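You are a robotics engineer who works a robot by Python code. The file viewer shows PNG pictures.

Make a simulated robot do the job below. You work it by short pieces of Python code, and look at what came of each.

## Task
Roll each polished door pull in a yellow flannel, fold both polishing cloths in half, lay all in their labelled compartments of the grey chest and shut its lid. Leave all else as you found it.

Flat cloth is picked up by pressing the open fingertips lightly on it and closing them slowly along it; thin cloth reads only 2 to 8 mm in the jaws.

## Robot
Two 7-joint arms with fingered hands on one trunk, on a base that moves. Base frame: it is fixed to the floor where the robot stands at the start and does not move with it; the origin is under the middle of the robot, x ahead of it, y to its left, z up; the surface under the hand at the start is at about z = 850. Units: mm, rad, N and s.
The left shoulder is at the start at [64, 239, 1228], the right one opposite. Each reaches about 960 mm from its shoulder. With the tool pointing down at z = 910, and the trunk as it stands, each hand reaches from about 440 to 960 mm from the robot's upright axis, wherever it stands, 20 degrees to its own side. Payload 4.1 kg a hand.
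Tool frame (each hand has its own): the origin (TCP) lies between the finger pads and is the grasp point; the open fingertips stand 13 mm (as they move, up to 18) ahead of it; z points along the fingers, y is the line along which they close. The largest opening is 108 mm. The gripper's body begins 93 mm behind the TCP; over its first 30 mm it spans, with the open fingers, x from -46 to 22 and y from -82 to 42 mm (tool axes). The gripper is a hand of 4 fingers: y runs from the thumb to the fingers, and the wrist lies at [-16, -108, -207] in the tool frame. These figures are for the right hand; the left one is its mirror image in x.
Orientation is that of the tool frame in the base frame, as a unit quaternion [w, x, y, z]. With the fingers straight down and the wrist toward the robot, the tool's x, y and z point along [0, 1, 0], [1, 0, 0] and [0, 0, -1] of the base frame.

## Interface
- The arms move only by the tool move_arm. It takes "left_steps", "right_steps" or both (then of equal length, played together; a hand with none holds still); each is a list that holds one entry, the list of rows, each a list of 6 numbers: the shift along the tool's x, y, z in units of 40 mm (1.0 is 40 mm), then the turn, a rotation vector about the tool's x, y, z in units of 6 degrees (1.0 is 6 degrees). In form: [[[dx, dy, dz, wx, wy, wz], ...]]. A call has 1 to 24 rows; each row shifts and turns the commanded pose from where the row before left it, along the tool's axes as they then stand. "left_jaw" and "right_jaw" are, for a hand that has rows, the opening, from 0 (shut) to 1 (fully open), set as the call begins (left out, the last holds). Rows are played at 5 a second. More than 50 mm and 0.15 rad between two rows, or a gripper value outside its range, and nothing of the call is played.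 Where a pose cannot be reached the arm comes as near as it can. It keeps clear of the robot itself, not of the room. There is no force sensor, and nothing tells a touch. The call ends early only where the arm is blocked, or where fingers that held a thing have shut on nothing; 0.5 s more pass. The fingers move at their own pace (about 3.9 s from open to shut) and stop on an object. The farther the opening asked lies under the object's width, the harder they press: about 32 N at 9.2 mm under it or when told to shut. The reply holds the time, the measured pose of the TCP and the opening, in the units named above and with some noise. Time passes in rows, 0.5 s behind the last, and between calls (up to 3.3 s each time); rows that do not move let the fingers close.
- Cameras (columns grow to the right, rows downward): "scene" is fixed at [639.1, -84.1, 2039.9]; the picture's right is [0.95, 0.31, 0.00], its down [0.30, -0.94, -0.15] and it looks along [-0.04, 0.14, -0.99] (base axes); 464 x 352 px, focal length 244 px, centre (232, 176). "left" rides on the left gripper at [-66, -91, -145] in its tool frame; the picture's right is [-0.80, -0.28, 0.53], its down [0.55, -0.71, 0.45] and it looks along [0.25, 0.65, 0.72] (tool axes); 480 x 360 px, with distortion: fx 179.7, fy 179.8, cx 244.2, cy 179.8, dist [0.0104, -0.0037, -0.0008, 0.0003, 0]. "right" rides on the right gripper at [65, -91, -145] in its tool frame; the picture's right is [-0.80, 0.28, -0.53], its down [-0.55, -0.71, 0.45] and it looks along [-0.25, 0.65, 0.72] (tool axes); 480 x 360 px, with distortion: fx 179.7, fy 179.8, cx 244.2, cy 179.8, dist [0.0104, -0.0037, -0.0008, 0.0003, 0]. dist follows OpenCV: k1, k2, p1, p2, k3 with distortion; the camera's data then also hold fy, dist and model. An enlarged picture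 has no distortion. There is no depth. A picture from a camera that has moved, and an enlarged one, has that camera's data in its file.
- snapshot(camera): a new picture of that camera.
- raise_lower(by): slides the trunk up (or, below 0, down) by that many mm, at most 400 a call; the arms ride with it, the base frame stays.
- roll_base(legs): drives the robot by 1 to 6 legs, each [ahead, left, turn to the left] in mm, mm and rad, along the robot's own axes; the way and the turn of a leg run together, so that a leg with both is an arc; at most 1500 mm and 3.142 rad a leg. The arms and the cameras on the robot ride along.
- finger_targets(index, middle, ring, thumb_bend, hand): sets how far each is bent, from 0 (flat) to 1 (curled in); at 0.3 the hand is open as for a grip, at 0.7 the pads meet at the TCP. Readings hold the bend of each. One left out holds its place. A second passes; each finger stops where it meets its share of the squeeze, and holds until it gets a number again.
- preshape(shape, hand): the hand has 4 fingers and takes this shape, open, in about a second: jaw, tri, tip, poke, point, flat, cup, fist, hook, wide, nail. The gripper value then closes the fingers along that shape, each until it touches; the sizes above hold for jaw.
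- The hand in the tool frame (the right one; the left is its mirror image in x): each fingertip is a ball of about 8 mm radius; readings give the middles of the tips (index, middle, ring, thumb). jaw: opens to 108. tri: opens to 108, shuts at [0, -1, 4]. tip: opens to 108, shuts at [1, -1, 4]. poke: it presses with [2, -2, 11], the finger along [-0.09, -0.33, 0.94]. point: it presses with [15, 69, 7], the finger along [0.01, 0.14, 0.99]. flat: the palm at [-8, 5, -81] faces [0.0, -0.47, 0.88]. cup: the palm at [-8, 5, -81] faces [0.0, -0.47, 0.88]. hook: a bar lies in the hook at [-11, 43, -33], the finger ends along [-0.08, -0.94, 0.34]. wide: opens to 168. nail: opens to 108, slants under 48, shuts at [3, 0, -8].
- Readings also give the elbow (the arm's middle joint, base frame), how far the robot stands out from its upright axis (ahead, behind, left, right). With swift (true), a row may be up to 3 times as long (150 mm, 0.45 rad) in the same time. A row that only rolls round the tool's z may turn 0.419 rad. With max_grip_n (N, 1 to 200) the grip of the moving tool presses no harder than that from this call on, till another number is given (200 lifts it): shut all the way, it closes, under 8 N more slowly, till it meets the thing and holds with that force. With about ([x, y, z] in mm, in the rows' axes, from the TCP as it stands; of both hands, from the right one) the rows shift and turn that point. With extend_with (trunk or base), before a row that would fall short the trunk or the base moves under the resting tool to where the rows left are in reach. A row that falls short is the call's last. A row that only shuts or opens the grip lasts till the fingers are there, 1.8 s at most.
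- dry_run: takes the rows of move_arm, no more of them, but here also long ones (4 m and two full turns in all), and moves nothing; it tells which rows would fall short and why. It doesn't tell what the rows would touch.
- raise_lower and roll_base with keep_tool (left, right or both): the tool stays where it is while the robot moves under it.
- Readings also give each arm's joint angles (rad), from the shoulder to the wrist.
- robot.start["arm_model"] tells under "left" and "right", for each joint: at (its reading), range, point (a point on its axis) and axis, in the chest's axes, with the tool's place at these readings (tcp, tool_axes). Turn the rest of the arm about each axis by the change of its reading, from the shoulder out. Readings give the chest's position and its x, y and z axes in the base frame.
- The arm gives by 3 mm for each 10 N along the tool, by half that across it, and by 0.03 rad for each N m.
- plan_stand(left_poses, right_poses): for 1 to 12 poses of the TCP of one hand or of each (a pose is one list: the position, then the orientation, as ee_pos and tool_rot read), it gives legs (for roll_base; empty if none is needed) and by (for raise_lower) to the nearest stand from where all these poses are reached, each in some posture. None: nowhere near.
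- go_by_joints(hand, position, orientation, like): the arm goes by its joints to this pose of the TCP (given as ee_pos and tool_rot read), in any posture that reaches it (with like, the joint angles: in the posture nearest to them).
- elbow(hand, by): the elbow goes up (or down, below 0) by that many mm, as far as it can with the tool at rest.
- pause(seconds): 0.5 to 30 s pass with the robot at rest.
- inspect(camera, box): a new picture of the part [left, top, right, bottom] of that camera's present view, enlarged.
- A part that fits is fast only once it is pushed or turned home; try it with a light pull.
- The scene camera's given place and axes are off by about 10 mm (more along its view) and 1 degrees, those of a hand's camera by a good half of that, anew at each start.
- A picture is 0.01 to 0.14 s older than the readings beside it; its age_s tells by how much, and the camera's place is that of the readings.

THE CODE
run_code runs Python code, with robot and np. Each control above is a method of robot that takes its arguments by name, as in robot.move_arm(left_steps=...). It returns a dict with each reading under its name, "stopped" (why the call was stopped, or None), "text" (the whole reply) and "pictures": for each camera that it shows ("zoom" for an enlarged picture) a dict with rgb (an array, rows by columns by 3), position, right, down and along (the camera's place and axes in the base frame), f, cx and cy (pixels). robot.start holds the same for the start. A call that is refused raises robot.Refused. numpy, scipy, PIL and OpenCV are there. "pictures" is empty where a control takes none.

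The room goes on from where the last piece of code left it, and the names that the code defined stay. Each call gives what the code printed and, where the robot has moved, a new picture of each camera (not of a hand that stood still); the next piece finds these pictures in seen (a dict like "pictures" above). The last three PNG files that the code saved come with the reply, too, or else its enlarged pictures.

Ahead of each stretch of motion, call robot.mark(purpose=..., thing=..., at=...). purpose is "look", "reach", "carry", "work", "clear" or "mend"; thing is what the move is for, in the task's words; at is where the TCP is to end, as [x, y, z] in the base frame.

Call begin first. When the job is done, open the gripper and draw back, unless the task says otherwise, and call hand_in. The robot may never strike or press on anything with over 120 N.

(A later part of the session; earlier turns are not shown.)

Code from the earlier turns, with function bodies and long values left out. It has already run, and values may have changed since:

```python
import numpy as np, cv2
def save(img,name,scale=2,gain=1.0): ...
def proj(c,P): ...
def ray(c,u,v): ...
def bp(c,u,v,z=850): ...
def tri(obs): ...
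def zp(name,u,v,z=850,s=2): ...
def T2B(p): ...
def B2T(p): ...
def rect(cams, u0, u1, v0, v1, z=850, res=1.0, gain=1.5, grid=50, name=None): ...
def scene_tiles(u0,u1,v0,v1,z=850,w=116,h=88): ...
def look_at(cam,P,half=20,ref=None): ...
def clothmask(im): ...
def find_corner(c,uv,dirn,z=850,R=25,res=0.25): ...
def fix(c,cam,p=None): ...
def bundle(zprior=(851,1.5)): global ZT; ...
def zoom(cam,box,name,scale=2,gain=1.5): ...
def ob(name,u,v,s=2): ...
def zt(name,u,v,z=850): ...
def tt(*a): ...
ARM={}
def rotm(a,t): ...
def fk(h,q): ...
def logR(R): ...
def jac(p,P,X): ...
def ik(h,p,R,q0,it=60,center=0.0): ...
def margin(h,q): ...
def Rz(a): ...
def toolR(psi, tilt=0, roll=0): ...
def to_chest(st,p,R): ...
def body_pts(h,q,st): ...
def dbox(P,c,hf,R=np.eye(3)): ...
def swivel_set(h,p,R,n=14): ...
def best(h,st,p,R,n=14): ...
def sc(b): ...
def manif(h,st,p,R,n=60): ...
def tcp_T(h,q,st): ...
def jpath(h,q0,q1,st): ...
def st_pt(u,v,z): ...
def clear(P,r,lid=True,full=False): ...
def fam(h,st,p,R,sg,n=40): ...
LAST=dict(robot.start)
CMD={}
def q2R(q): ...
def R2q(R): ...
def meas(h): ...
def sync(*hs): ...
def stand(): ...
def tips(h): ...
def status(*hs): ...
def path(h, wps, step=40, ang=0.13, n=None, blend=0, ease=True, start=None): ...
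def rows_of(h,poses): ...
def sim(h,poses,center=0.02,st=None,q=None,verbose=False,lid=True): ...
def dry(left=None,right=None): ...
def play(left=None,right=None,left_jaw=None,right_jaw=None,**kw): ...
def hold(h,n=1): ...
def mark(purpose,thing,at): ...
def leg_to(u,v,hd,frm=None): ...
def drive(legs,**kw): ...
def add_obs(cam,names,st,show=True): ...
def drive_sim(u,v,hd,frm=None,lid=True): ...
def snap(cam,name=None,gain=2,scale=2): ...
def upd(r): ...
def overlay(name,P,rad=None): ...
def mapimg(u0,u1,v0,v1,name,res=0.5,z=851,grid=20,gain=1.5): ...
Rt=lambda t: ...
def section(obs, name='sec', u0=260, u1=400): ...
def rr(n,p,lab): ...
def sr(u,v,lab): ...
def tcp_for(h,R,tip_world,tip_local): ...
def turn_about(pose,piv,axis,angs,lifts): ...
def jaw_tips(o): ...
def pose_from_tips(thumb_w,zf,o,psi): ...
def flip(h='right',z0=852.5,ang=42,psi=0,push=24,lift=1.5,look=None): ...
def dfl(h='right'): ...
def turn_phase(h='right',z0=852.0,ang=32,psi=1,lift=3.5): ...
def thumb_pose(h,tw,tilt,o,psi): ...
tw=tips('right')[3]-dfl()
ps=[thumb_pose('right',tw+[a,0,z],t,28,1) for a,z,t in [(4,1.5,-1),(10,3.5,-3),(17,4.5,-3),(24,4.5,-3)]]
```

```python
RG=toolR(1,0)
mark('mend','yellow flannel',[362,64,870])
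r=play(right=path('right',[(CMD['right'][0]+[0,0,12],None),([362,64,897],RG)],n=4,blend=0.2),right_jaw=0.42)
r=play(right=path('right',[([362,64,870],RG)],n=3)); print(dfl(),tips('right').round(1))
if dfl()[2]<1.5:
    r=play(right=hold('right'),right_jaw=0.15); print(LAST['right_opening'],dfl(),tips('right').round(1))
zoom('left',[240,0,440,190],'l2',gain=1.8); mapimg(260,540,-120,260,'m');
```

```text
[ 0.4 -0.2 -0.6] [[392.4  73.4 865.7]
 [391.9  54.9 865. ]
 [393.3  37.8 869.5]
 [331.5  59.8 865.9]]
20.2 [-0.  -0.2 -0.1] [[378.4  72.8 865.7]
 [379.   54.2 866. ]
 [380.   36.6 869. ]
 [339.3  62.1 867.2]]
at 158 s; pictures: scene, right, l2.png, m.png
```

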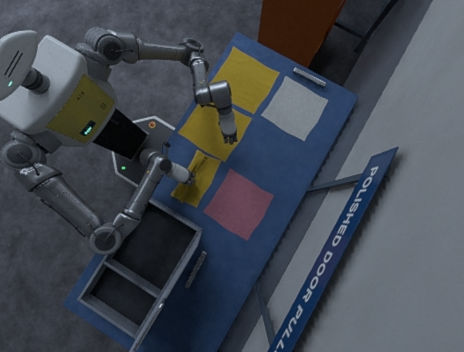

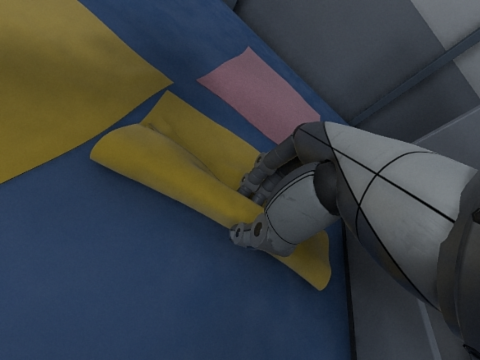

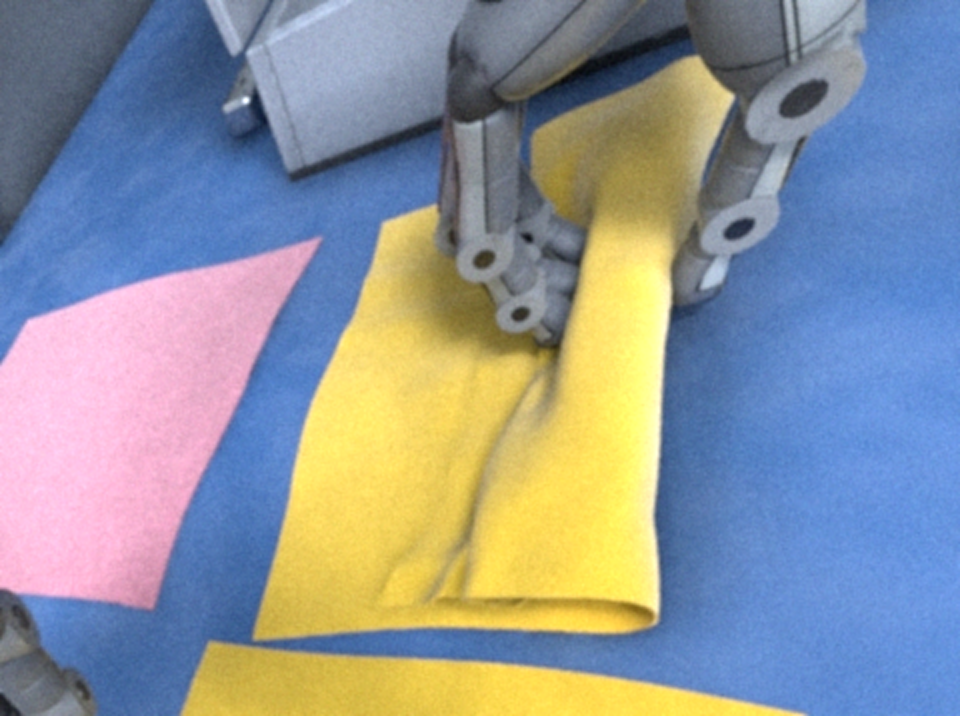

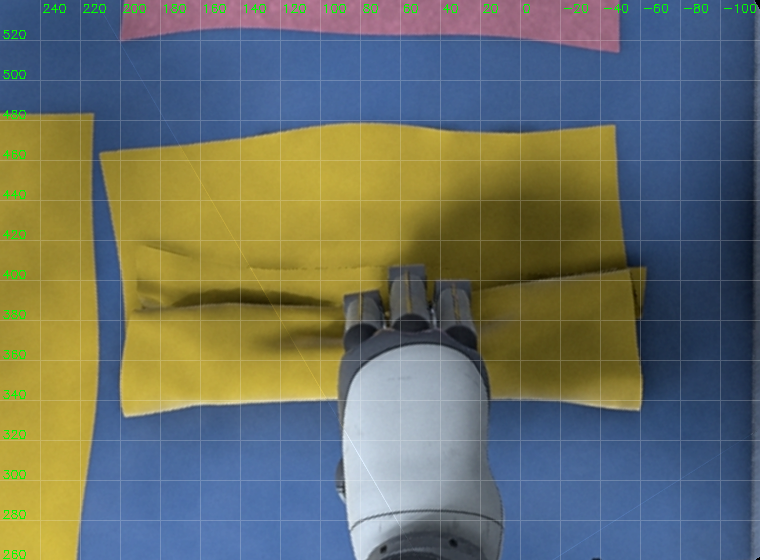

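```python
def finger_pose(h,fw,tilt,o,psi):
    R=toolR(psi,tilt); f=np.array([0,o/2+8.5,4.2]); return np.asarray(fw,float)-R@f,R
T=tips('right'); c=((T[0]+T[1])/2+T[3])/2
piv=np.array([c[0]-10,c[1],852.]); ax=Rz(np.radians(1))@np.array([0,1.,0])
r=play(right=turn_about(CMD['right'],piv,ax,np.linspace(-8.25,-33,4),np.linspace(1,3.5,4))); T=tips('right'); print(LAST['right_opening'],T.round(1),dfl())
fw=(T[0]+T[1])/2-dfl()
ps=[finger_pose('right',fw+[-a,0,z],t,28,1) for a,z,t in [(0.5,-0.5,-31),(1.5,-1.5,-23),(2.5,-2,-15),(3,-2,-7),(7,-0.5,-2),(13,1.5,1),(20,3,2),(24,8,2),(24,25,2)]]
r=play(right=ps,right_jaw=0.26); print(LAST['right_opening'],tips('right').round(1),dfl())
zoom('left',[240,0,440,190],'l2',gain=1.8); snap('right',gain=1.8); mapimg(240,540,-120,260,'m');
```

```text
19.5 [[366.7  73.  882.4]
 [367.6  54.5 881.9]
 [365.6  37.8 884.5]
 [334.3  62.6 861.1]] [ 0.7  0.1 -0.9]
27.5 [[342.4  72.6 906.1]
 [343.3  53.3 907.2]
 [343.4  36.7 911.1]
 [298.1  61.7 910. ]] [ 1.3 -0.2 -1. ]
at 165 s; pictures: scene, right, l2.png, right.png, m.png
```

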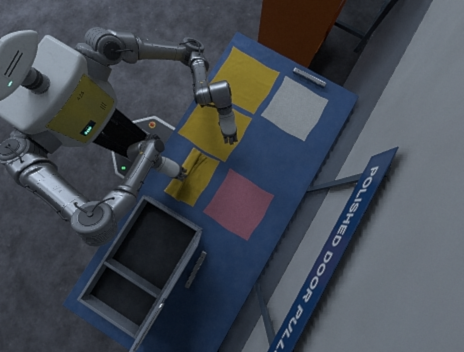

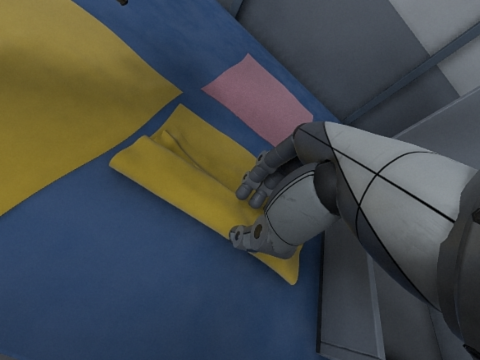

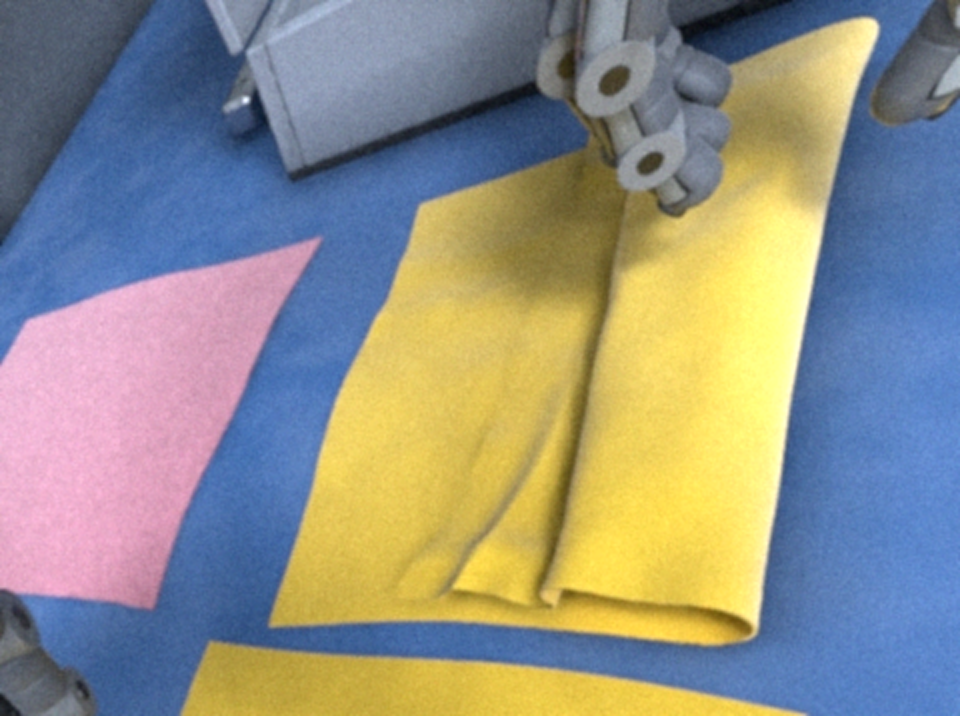

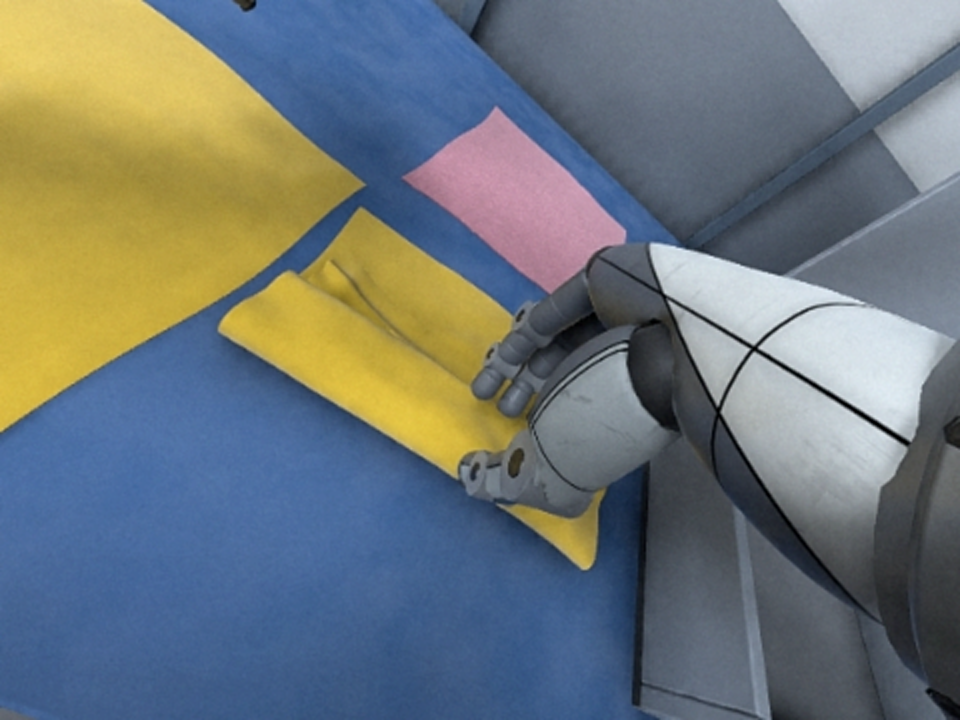

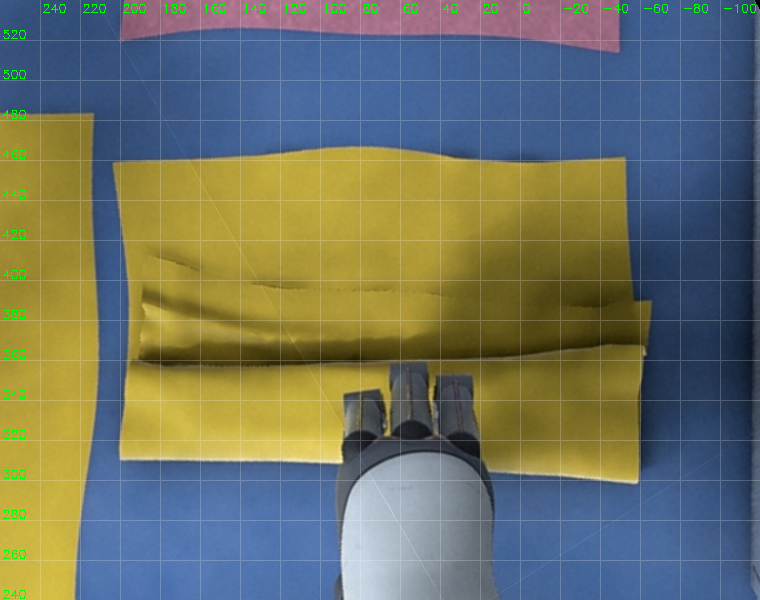

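```python
RG=toolR(1,0)
r=play(right=path('right',[([341,66,900],RG)],n=4,ease=False),right_jaw=0.46)
r=play(right=path('right',[([340,66,870],RG)],n=3)); print(dfl(),tips('right').round(1))
if dfl()[2]<1.5:
    r=play(right=path('right',[([331,66,870],RG)],n=6,ease=False),right_jaw=0.15); print(LAST['right_opening'],dfl(),tips('right').round(1))
    r=play(right=path('right',[([328,66,874],RG),([312,66,874],RG),([310,66,870],RG)],n=4,ease=False)); print(LAST['right_opening'],dfl())
zoom('left',[240,0,480,190],'l2',gain=1.8); mapimg(240,540,-120,260,'m');
```

```text
[ 0.6 -0.2 -1.3] [[373.3  75.3 864.6]
 [374.1  56.4 864.9]
 [374.5  39.6 868.3]
 [308.5  62.1 865.7]]
18.1 [ 0.2  0.2 -0.9] [[349.3  74.7 864. ]
 [349.7  55.9 865.1]
 [347.3  38.  868.3]
 [309.5  64.8 865.2]]
17.4 [ 1.1 -0.1 -0.1]
at 171 s; pictures: scene, right, l2.png, m.png
```

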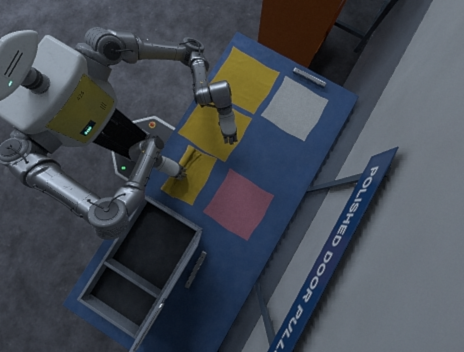

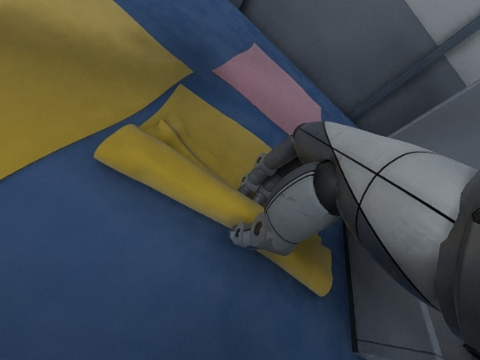

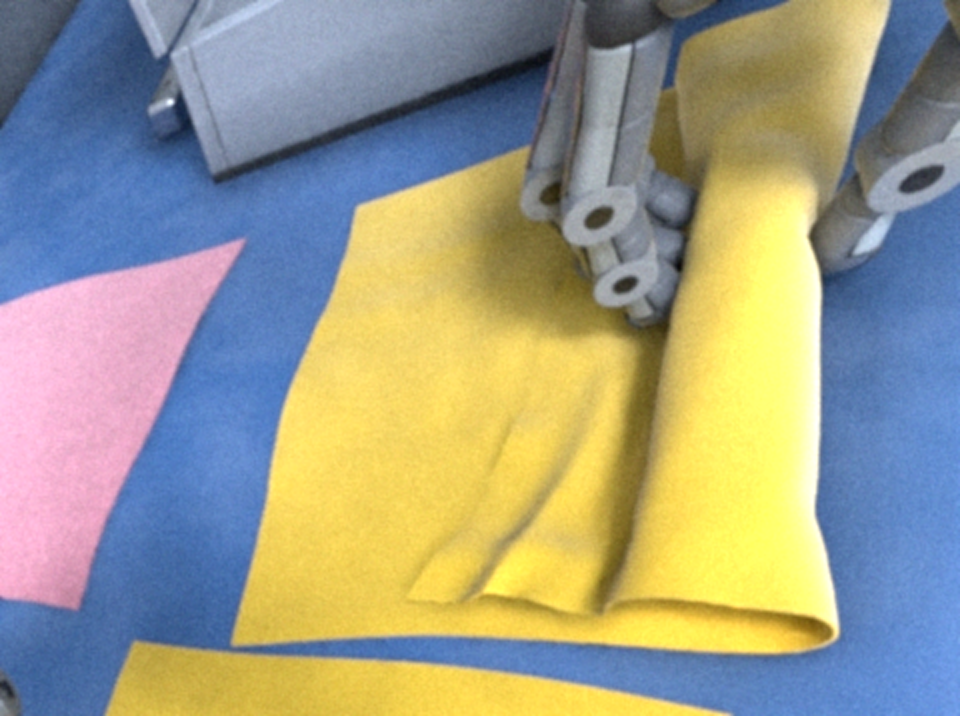

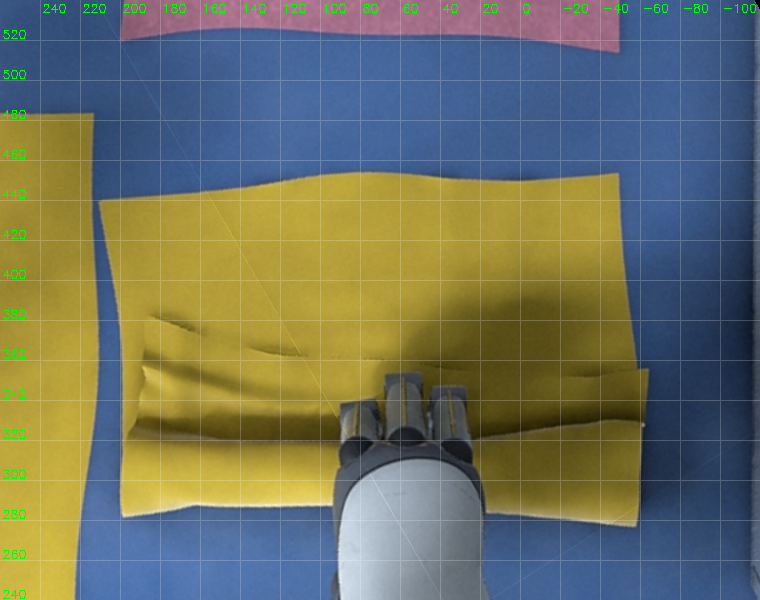

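```python
import inspect as _i
status('left','right')
```

```text
t 170.0 stand [-1.3950e+02  7.2000e+01 -1.2000e+00  1.2277e+03] stopped: None
left [436.4 315.3 935.2] cmd-meas [-0.6  0.1  0.4] [-0.  -0.2  0. ] open 33.0 [0.58, 0.58, 0.58, 0.58] q [ 0.39  0.79 -0.27  2.17  0.99 -1.45  0.08] elbow [103. 559. 990.] clear 84
right [311.1  65.9 869.9] cmd-meas [-1.1  0.1  0.1] [-0.1  0.2  0.1] open 17.4 [0.62, 0.62, 0.63, 0.64] q [ 1.7   0.42 -1.86  2.1  -2.35  1.34 -0.9 ] elbow [ 324. -175. 1294.] clear 144
at 171 s; pictures: none, as the robot has not moved
```

```python
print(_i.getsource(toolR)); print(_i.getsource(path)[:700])
snap('left','L'); snap('right','R')
mapimg(180,520,-120,260,'m')
```

```text
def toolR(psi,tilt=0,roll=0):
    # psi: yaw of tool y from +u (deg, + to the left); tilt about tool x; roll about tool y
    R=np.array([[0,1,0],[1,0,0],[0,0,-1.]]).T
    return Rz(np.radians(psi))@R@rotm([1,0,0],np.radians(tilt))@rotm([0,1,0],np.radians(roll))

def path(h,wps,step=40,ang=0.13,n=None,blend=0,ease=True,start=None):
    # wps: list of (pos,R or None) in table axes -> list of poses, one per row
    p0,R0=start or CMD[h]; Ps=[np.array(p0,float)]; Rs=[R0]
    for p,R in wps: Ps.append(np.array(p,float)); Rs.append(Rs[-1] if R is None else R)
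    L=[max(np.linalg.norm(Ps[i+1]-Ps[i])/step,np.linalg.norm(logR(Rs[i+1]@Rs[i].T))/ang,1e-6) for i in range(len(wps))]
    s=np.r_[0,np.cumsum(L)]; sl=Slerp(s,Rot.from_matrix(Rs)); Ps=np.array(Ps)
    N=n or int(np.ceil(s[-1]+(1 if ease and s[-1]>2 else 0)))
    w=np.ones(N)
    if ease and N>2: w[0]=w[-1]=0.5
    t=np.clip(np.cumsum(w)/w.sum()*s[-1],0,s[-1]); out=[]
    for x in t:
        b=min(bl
at 173 s; pictures: L.png, R.png, m.png
```

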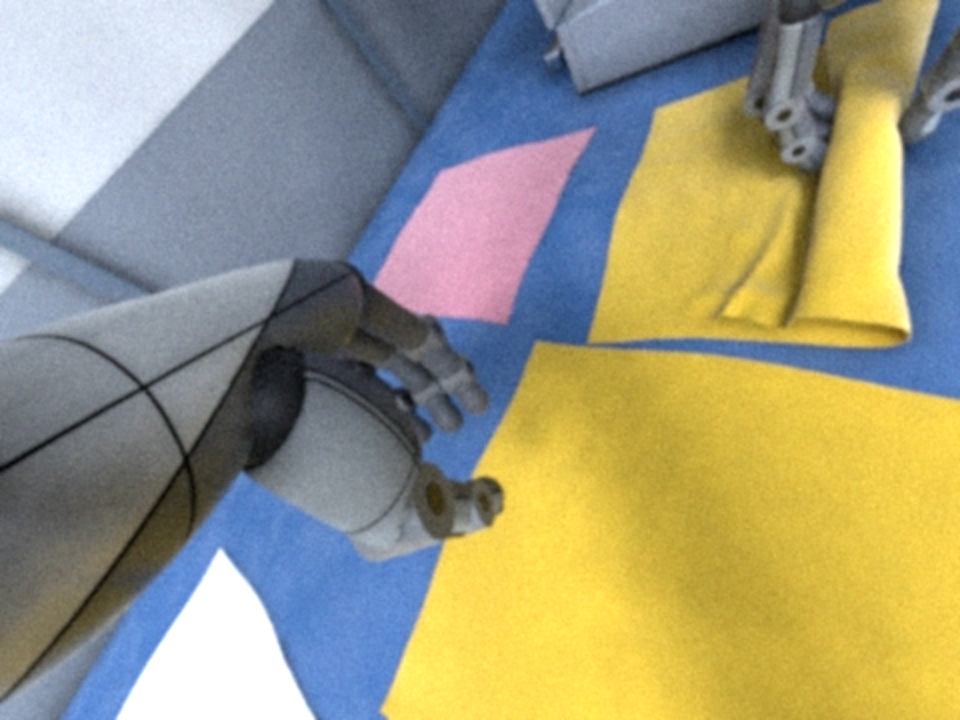

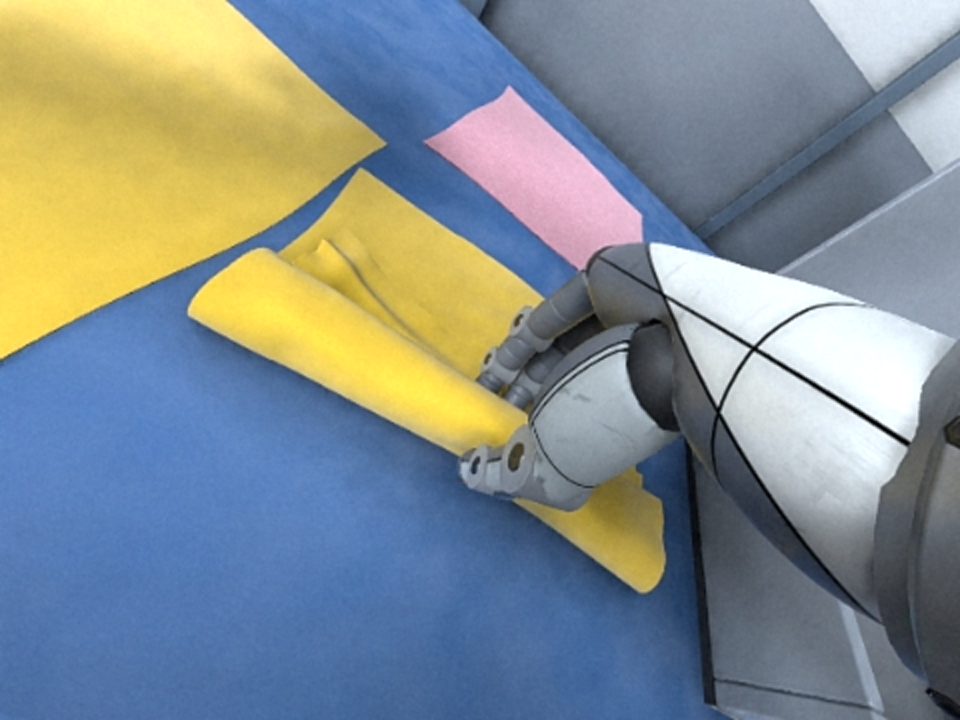

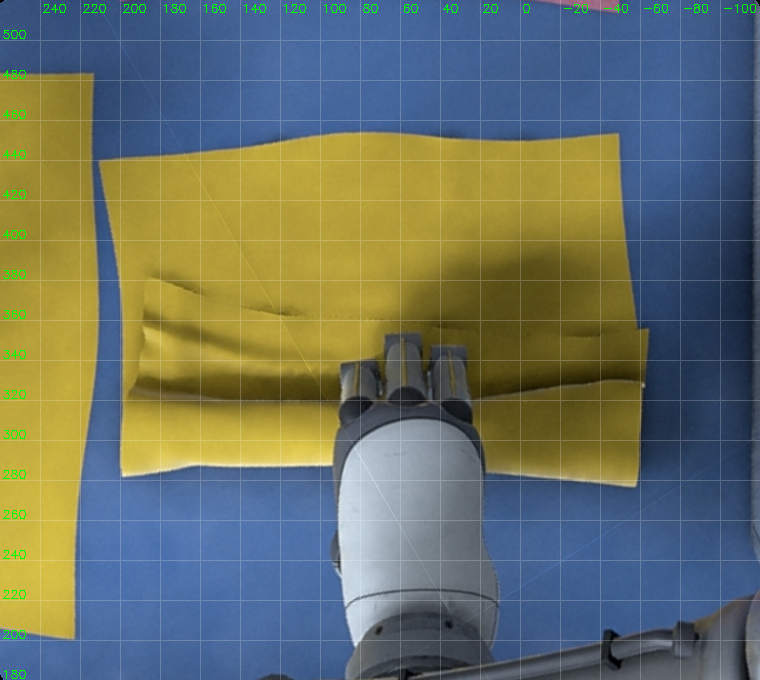

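```python
import math
def seq(h,v,psi,ue,start=None):
    R=toolR(psi,0); f=Rz(np.radians(psi))@np.array([1.,0,0])
    c=np.array([ue-5,v,0])-f*37.5
    wp=[(np.r_[CMD[h][0][:2],915],None),(c+[0,0,905],R),(c+[0,0,859],R),(c+[-25,0,905],R),(c+[-80,0,925],R),(c+[-135,0,880],R),(c+[-190,0,865],R)]
    return path(h,wp,step=30)
st0=stand()
for su in (-140,-190,-240):
    st=(su,st0[1],st0[2],st0[3]); print(su)
    for h,v,psi,ue in(('left',130,-15,447),('right',-15,5,451)):
        sim(h,seq(h,v,psi,ue),st=st,center=0.0)
for h in ('left','right'): print(h, np.array(ARM[h]['rng']).round(2).tolist() if 'rng' in ARM[h] else ARM[h].keys())
```

```text
-140
left sim rows 18 err 0.049 min clear 18.0 min margin 0.01 q end [ 0.1   0.37 -1.05  2.5  -0.24 -1.83  0.8 ]
right sim rows 17 err 0.0 min clear 87.0 min margin 0.06 q end [ 1.57  0.52 -1.92  2.46 -2.55  1.56 -0.8 ]
-190
left sim rows 18 err 0.0 min clear 40.0 min margin 0.06 q end [ 0.2   0.38 -0.95  2.45 -0.09 -1.79  0.82]
right sim rows 17 err 0.0 min clear 87.0 min margin 0.17 q end [ 1.61  0.61 -1.92  2.35 -2.53  1.39 -0.92]
-240
left sim rows 18 err 0.0 min clear 54.0 min margin 0.16 q end [ 0.27  0.37 -0.85  2.35  0.01 -1.74  0.78]
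right sim rows 17 err 0.0 min clear 87.0 min margin 0.29 q end [ 1.63  0.67 -1.93  2.22 -2.5   1.24 -1.04]
left dict_keys(['at', 'lo', 'hi', 'pt', 'ax', 'tcp', 'R'])
right dict_keys(['at', 'lo', 'hi', 'pt', 'ax', 'tcp', 'R'])
at 173 s; pictures: none, as the robot has not moved
```

```python
def pinch_pose(fu,fv,psi,z,o=58,tilt=-0.3):
    f=Rz(np.radians(psi))@np.array([1.,0,0]); return np.array([fu,fv,z])-f*(o/2+8.5),toolR(psi,tilt)
PL=pinch_pose(443,122,-15,890); PR=pinch_pose(446,-20,6,890)
print(PL[0],PR[0])
mark('reach','far edge of the first yellow flannel',PR[0])
r=hold('right',3)+path('right',[(CMD['right'][0]+[0,0,42],None),(PR[0]+[-30,20,22],PR[1]),PR],step=25,blend=0.5)
l=hold('left',3)+path('left',[(PL[0]+[0,30,25],PL[1]),PL],n=len(r)-3,blend=0.5)
# distance between the two cameras on the way
print(min(np.linalg.norm(a[0]+a[1]@[-66,-91,-145]-b[0]-b[1]@[65,-91,-145]) for a,b in zip(l,r)),len(r))
sim('left',l,center=0); sim('right',r,center=0)
play(left=l,right=r,left_jaw=0.54,right_jaw=0.54)
drive([leg_to(-232,70,-0.5)],keep_tool='both')
status()
```

```text
[406.77778151 131.70571419 890.        ] [408.70542892 -23.91981737 890.        ]
61.325240235242184 12
left sim rows 12 err 0.001 min clear 16.0 min margin 0.25 q end [ 0.46  0.37 -0.74  2.16  0.18 -1.69  0.76]
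right sim rows 12 err 0.001 min clear 105.0 min margin 0.39 q end [ 1.73  0.73 -1.97  1.99 -2.36  0.96 -1.24]
t 180.4 stand [-2.2690e+02  6.7800e+01 -3.0000e-01  1.2273e+03] stopped: None
left [405.2 132.6 889.8] cmd-meas [0. 0. 0.] [0. 0. 0.] open 56.3 [0.49, 0.48, 0.48, 0.51] q [ 0.6   0.34 -0.67  1.91  0.28 -1.57  0.7 ] elbow [ 89. 391. 942.] clear 64
right [408.5 -21.9 889.3] cmd-meas [0. 0. 0.] [0. 0. 0.] open 57.1 [0.48, 0.48, 0.48, 0.48] q [ 1.76  0.7  -2.02  1.7  -2.2   0.75 -1.45] elbow [ 218. -267. 1339.] clear 109
at 180 s; pictures: scene, right, left
```

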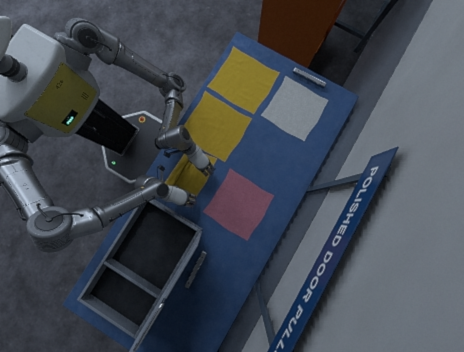

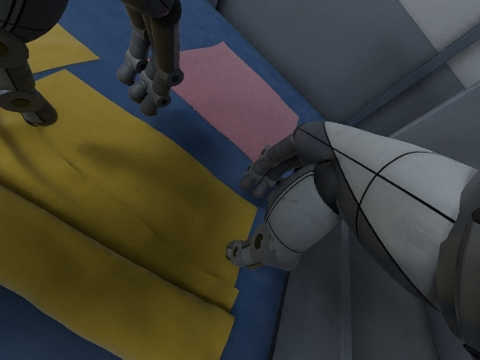

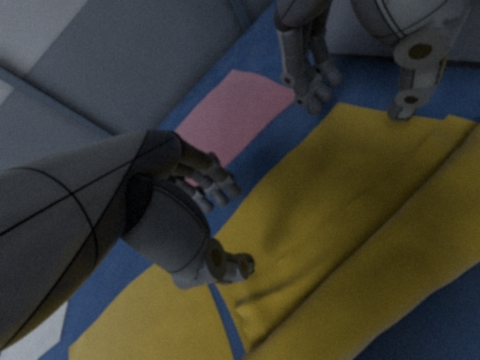

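```python
snap('left','L',gain=2.2); snap('right','R',gain=2.2)
P=[np.r_[t[:2],852] for h in('left','right') for t in tips(h)]
print(np.round(P,1))
overlay('L',P); overlay('R',P)
mapimg(240,520,-100,240,'m')
```

```text
[[438.4 114.2 852. ]
 [443.3 132.4 852. ]
 [447.8 149.5 852. ]
 [370.4 144.9 852. ]
 [444.   -9.3 852. ]
 [446.  -26.4 852. ]
 [448.2 -45.1 852. ]
 [372.4 -30.4 852. ]]
at 180 s; pictures: L.png, R.png, m.png
```

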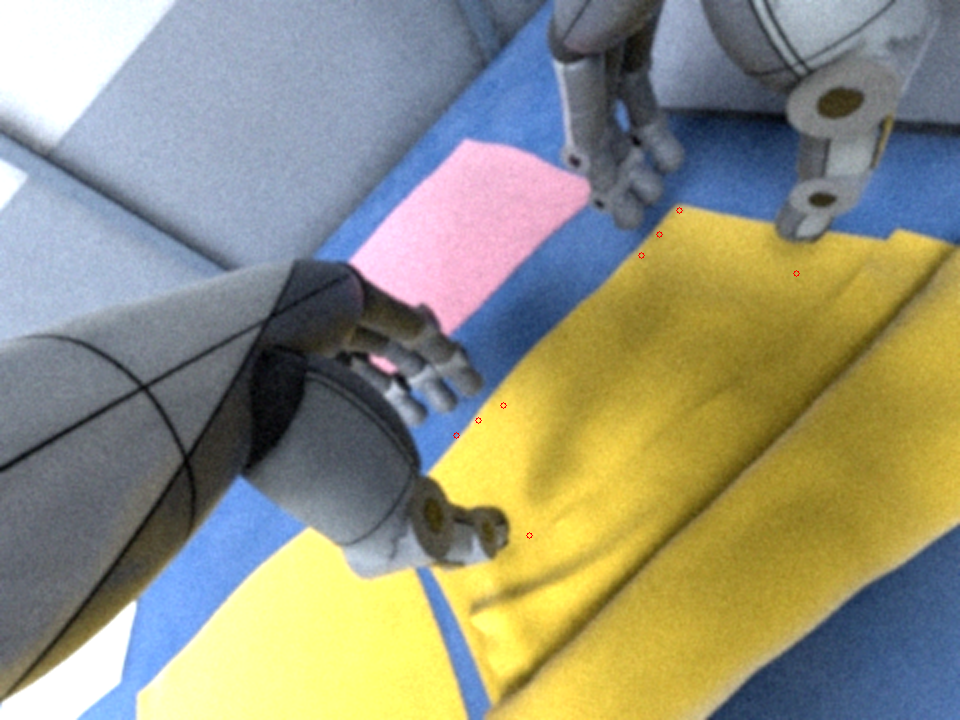

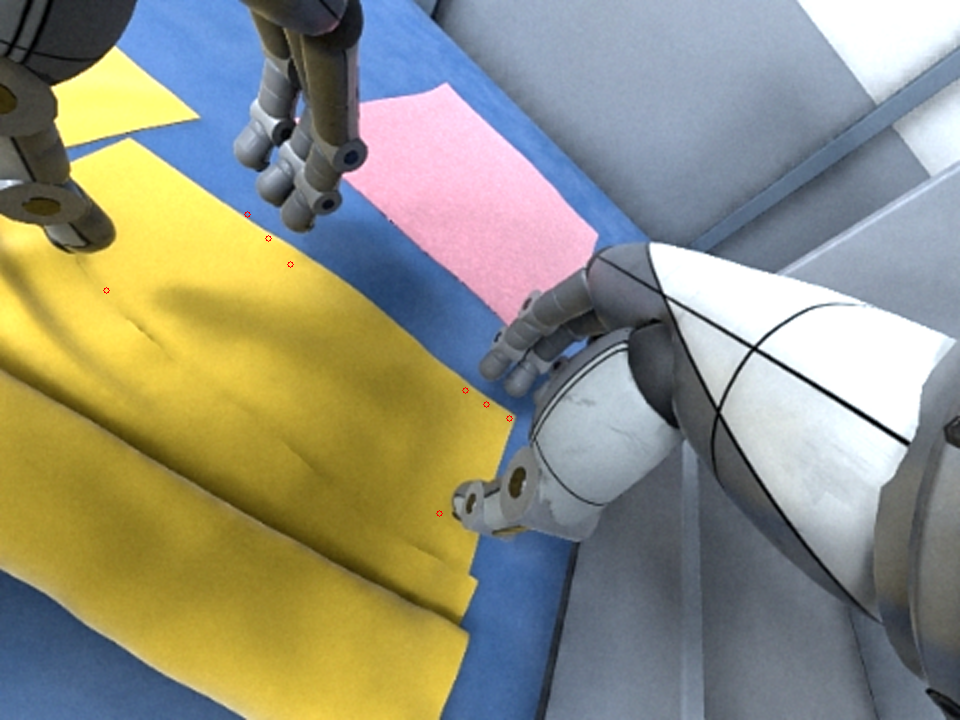

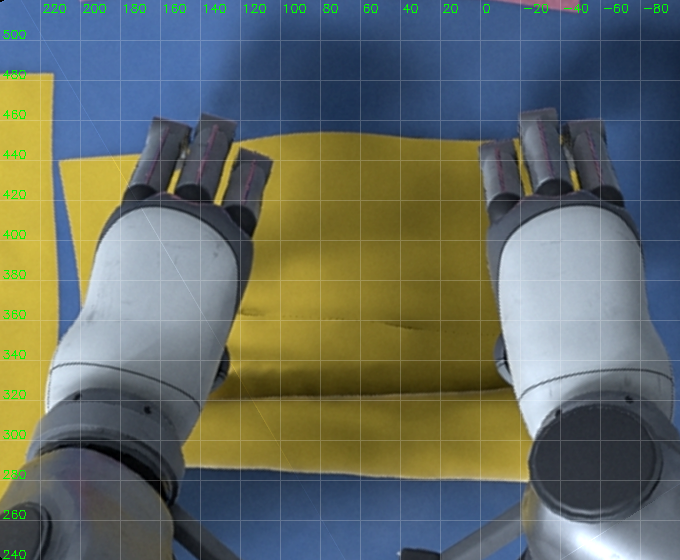

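```python
status()
def down_to(h,z,du=0,dv=0,R=None):
    p=CMD[h][0].copy(); p[0]+=du; p[1]+=dv
    return path(h,[(np.r_[p[:2],z+7],R),(np.r_[p[:2],z],R)],step=12)
mark('reach','far edge of the first yellow flannel',np.r_[CMD['right'][0][:2],859])
l=down_to('left',859); r=down_to('right',859,dv=2)
play(left=l,right=r)
print(dfl('left'),dfl('right'))
for h in('left','right'): print(h,tips(h).round(1).tolist())
```

```text
t 180.4 stand [-2.2690e+02  6.7800e+01 -3.0000e-01  1.2273e+03] stopped: None
left [405.2 132.6 889.8] cmd-meas [0. 0. 0.] [0. 0. 0.] open 56.3 [0.49, 0.48, 0.48, 0.51] q [ 0.6   0.34 -0.67  1.91  0.28 -1.57  0.7 ] elbow [ 89. 391. 942.] clear 64
right [408.5 -21.9 889.3] cmd-meas [0. 0. 0.] [0. 0. 0.] open 57.1 [0.48, 0.48, 0.48, 0.48] q [ 1.76  0.7  -2.02  1.7  -2.2   0.75 -1.45] elbow [ 218. -267. 1339.] clear 109
[0.5 0.1 3.3] [0.6 0.4 3.9]
left [[439.0, 114.3, 858.7], [443.8, 132.5, 858.6], [448.2, 149.7, 862.0], [370.9, 145.0, 859.4]]
right [[444.9, -7.7, 858.6], [447.2, -25.3, 859.6], [448.7, -42.8, 863.3], [373.0, -27.9, 859.3]]
at 182 s; pictures: scene, right, left
```

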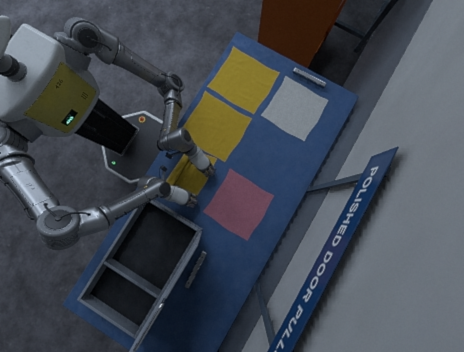

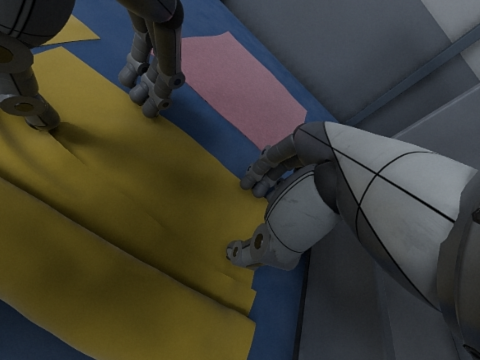

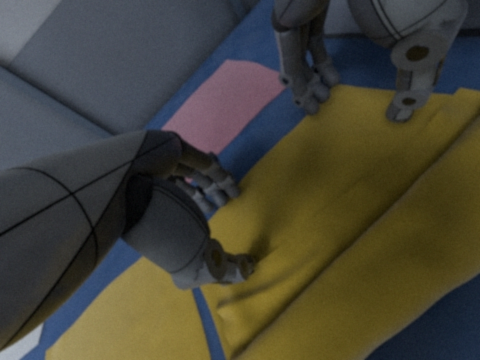

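```python
def shift_y(h,d,n,dz=0):
    p,R=CMD[h]; y=R[:,1].copy(); y[2]=0; y/=np.linalg.norm(y)
    return [(p+(y*d+[0,0,dz])*(i+1)/n,R) for i in range(n)]
mark('work','first yellow flannel: pinch its far edge',CMD['right'][0]+[-8,0,0])
play(left=shift_y('left',-8,8),right=shift_y('right',-8,8),left_jaw=0.14,right_jaw=0.14,max_grip_n=7.5)
print(LAST['left_opening'],LAST['right_opening'],dfl('left'),dfl('right'))
snap('left','L',gain=2.2); snap('right','R',gain=2.2)
```

```text
12.8 11.8 [ 0.8 -1.1  3. ] [1.3 2.  3.3]
at 184 s; pictures: scene, right, left, L.png, R.png
```

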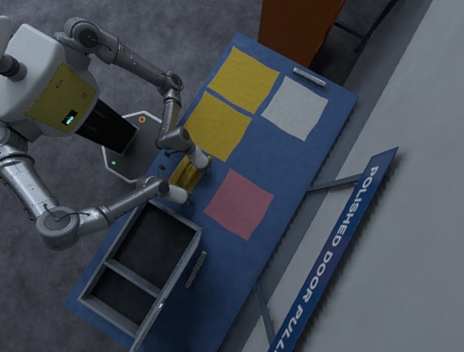

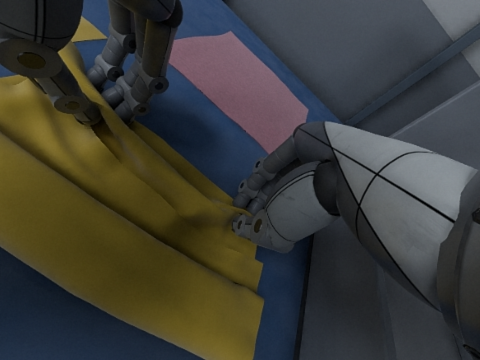

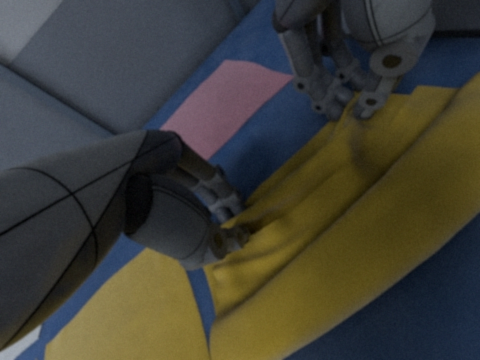

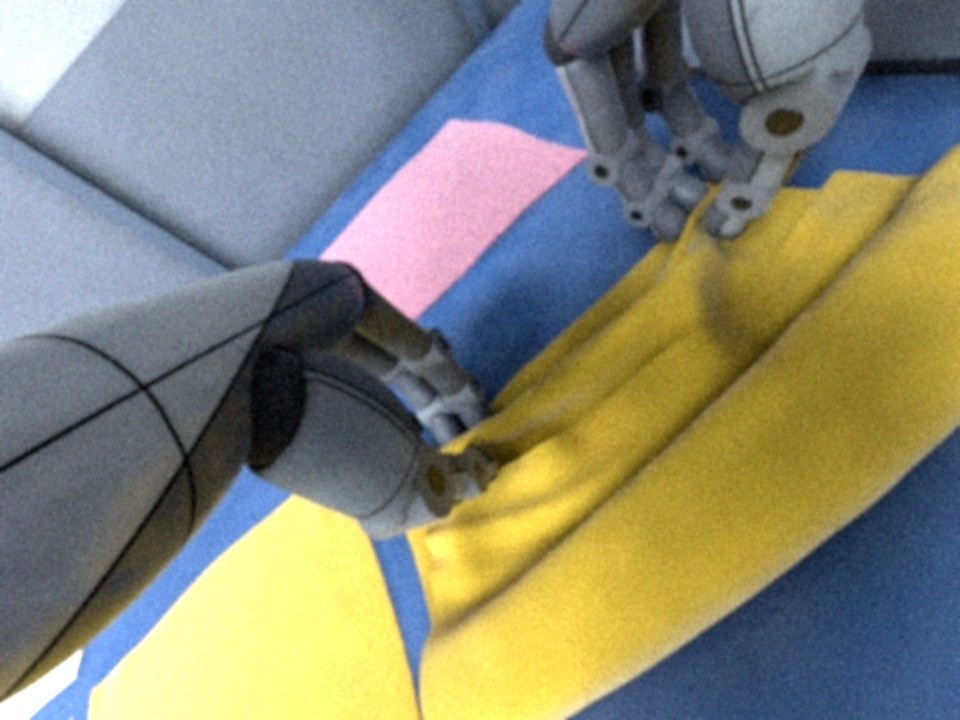

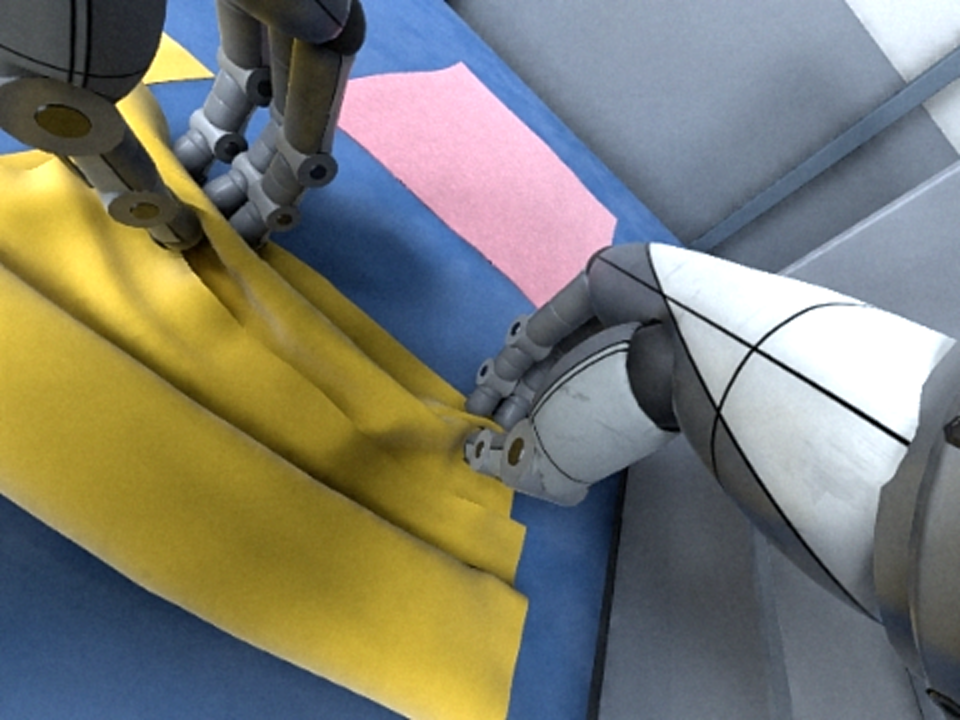

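```python
play(left=hold('left',1),right=hold('right',1),left_jaw=0,right_jaw=0,max_grip_n=15)
print(LAST['left_opening'],LAST['right_opening'],dfl('left'),dfl('right'))
status()
mapimg(240,480,-100,240,'m',z=862)
```

```text
6.3 4.4 [ 0.6 -1.4  3.1] [1.1 1.8 3.4]
t 184.8 stand [-2.2830e+02  6.7800e+01 -3.0000e-01  1.2274e+03] stopped: None
left [398.1 133.2 862.1] cmd-meas [-0.6  1.4 -3.1] [0.2 0.2 0.1] open 6.3 [0.7, 0.71, 0.71, 0.68] q [ 0.55  0.34 -0.7   1.89  0.24 -1.51  0.69] elbow [ 73. 393. 930.] clear 53
right [401.7 -18.9 862.4] cmd-meas [-1.1 -1.8 -3.4] [-0.2  0.3 -0.2] open 4.4 [0.71, 0.71, 0.71, 0.68] q [ 1.7   0.67 -2.01  1.7  -2.28  0.77 -1.4 ] elbow [ 224. -264. 1315.] clear 85
at 185 s; pictures: scene, right, left, m.png
```

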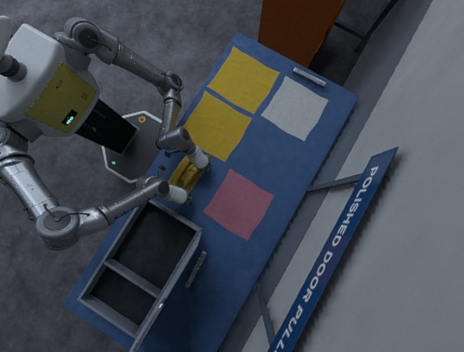

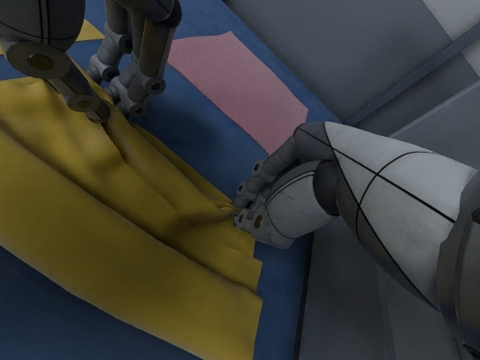

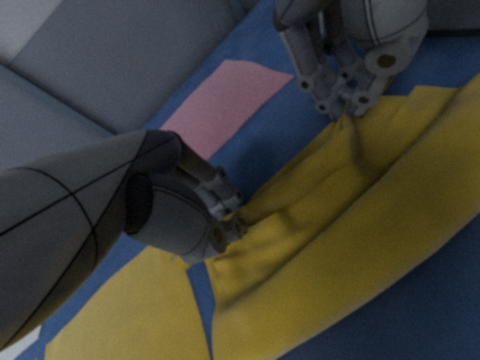

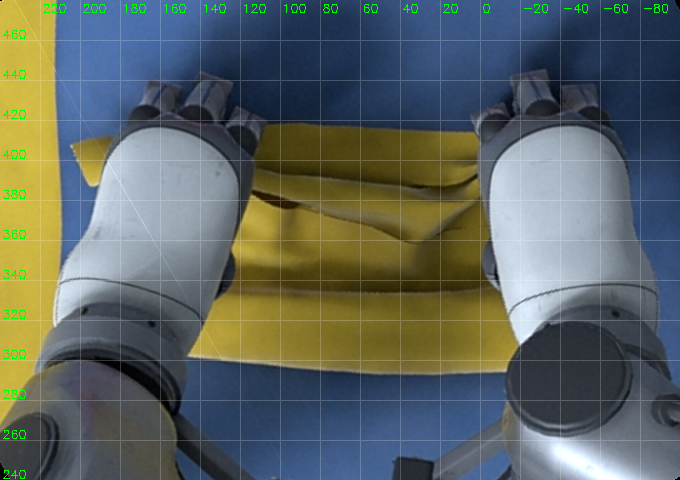

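```python
def arc2(pts,step=16,dv=(0,0)):
    out={}
    for h,d in zip(('left','right'),dv):
        v0=CMD[h][0][1]; k=len(pts)
        out[h]=[(np.array([u,v0+d*(i+1)/k,z]),None) for i,(u,z) in enumerate(pts)]
    r=path('right',out['right'],step=step,blend=0.4); l=path('left',out['left'],n=len(r),blend=0.4)
    return l,r
mark('work','first yellow flannel: fold its far part over the pull',[342,-20,912])
l,r=arc2([(394,876),(381,895),(362,908),(342,912)])
play(left=l,right=r)
print(LAST['left_opening'],LAST['right_opening'],dfl('left'),dfl('right'))
snap('left','L',gain=2.2); snap('right','R',gain=2.2)
mapimg(240,480,-100,240,'m',z=875)
```

```text
0.2 0.0 [0.2 0.2 0.3] [ 0.8 -0.   0.1]
at 188 s; pictures: scene, right, left, L.png, R.png, m.png
```

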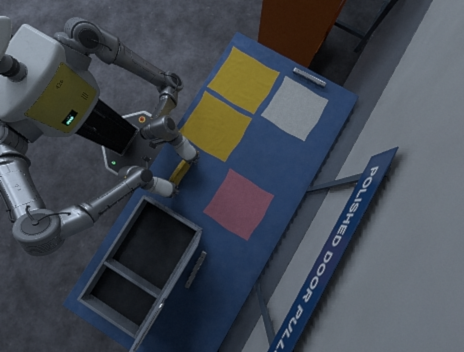

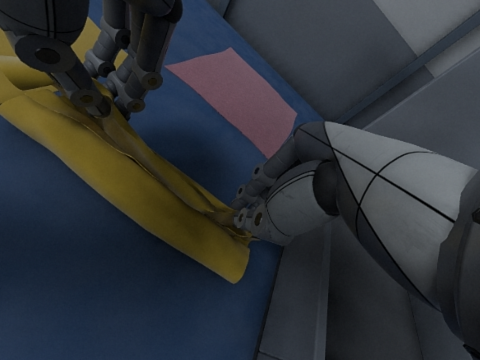

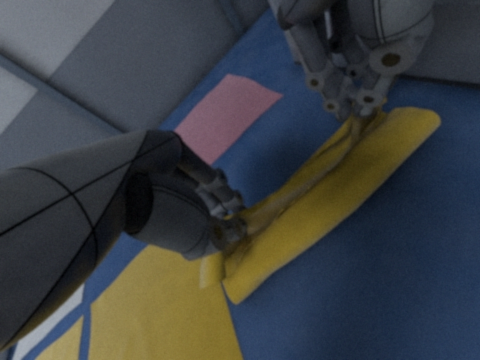

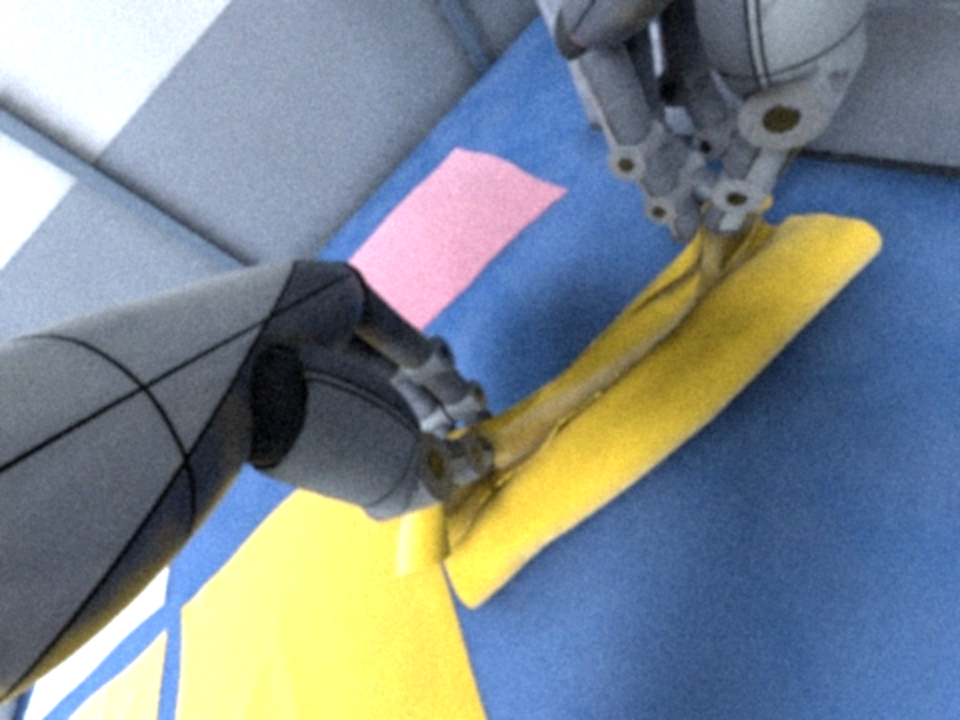

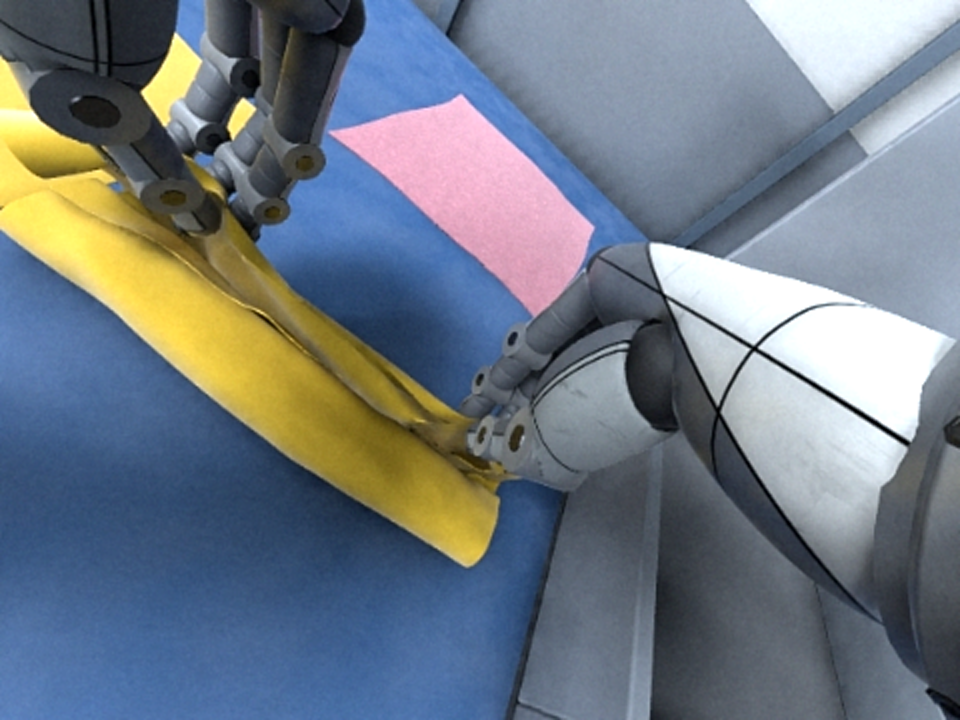

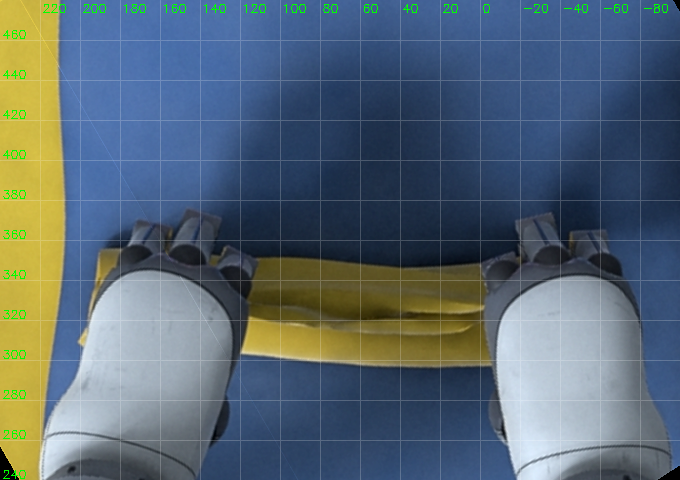

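```python
mark('work','first yellow flannel: fold its far part over the pull',[280,-20,884])
l,r=arc2([(320,909),(298,900),(281,886)])
play(left=l,right=r)
print(LAST['left_opening'],LAST['right_opening'],dfl('left'),dfl('right'))
snap('left','L',gain=2.2); snap('right','R',gain=2.2)
mapimg(220,420,-100,240,'m',z=875)
```

```text
0.4 0.0 [-0.  -0.1  1.4] [-0.4  0.8  0.5]
at 191 s; pictures: scene, right, left, L.png, R.png, m.png
```

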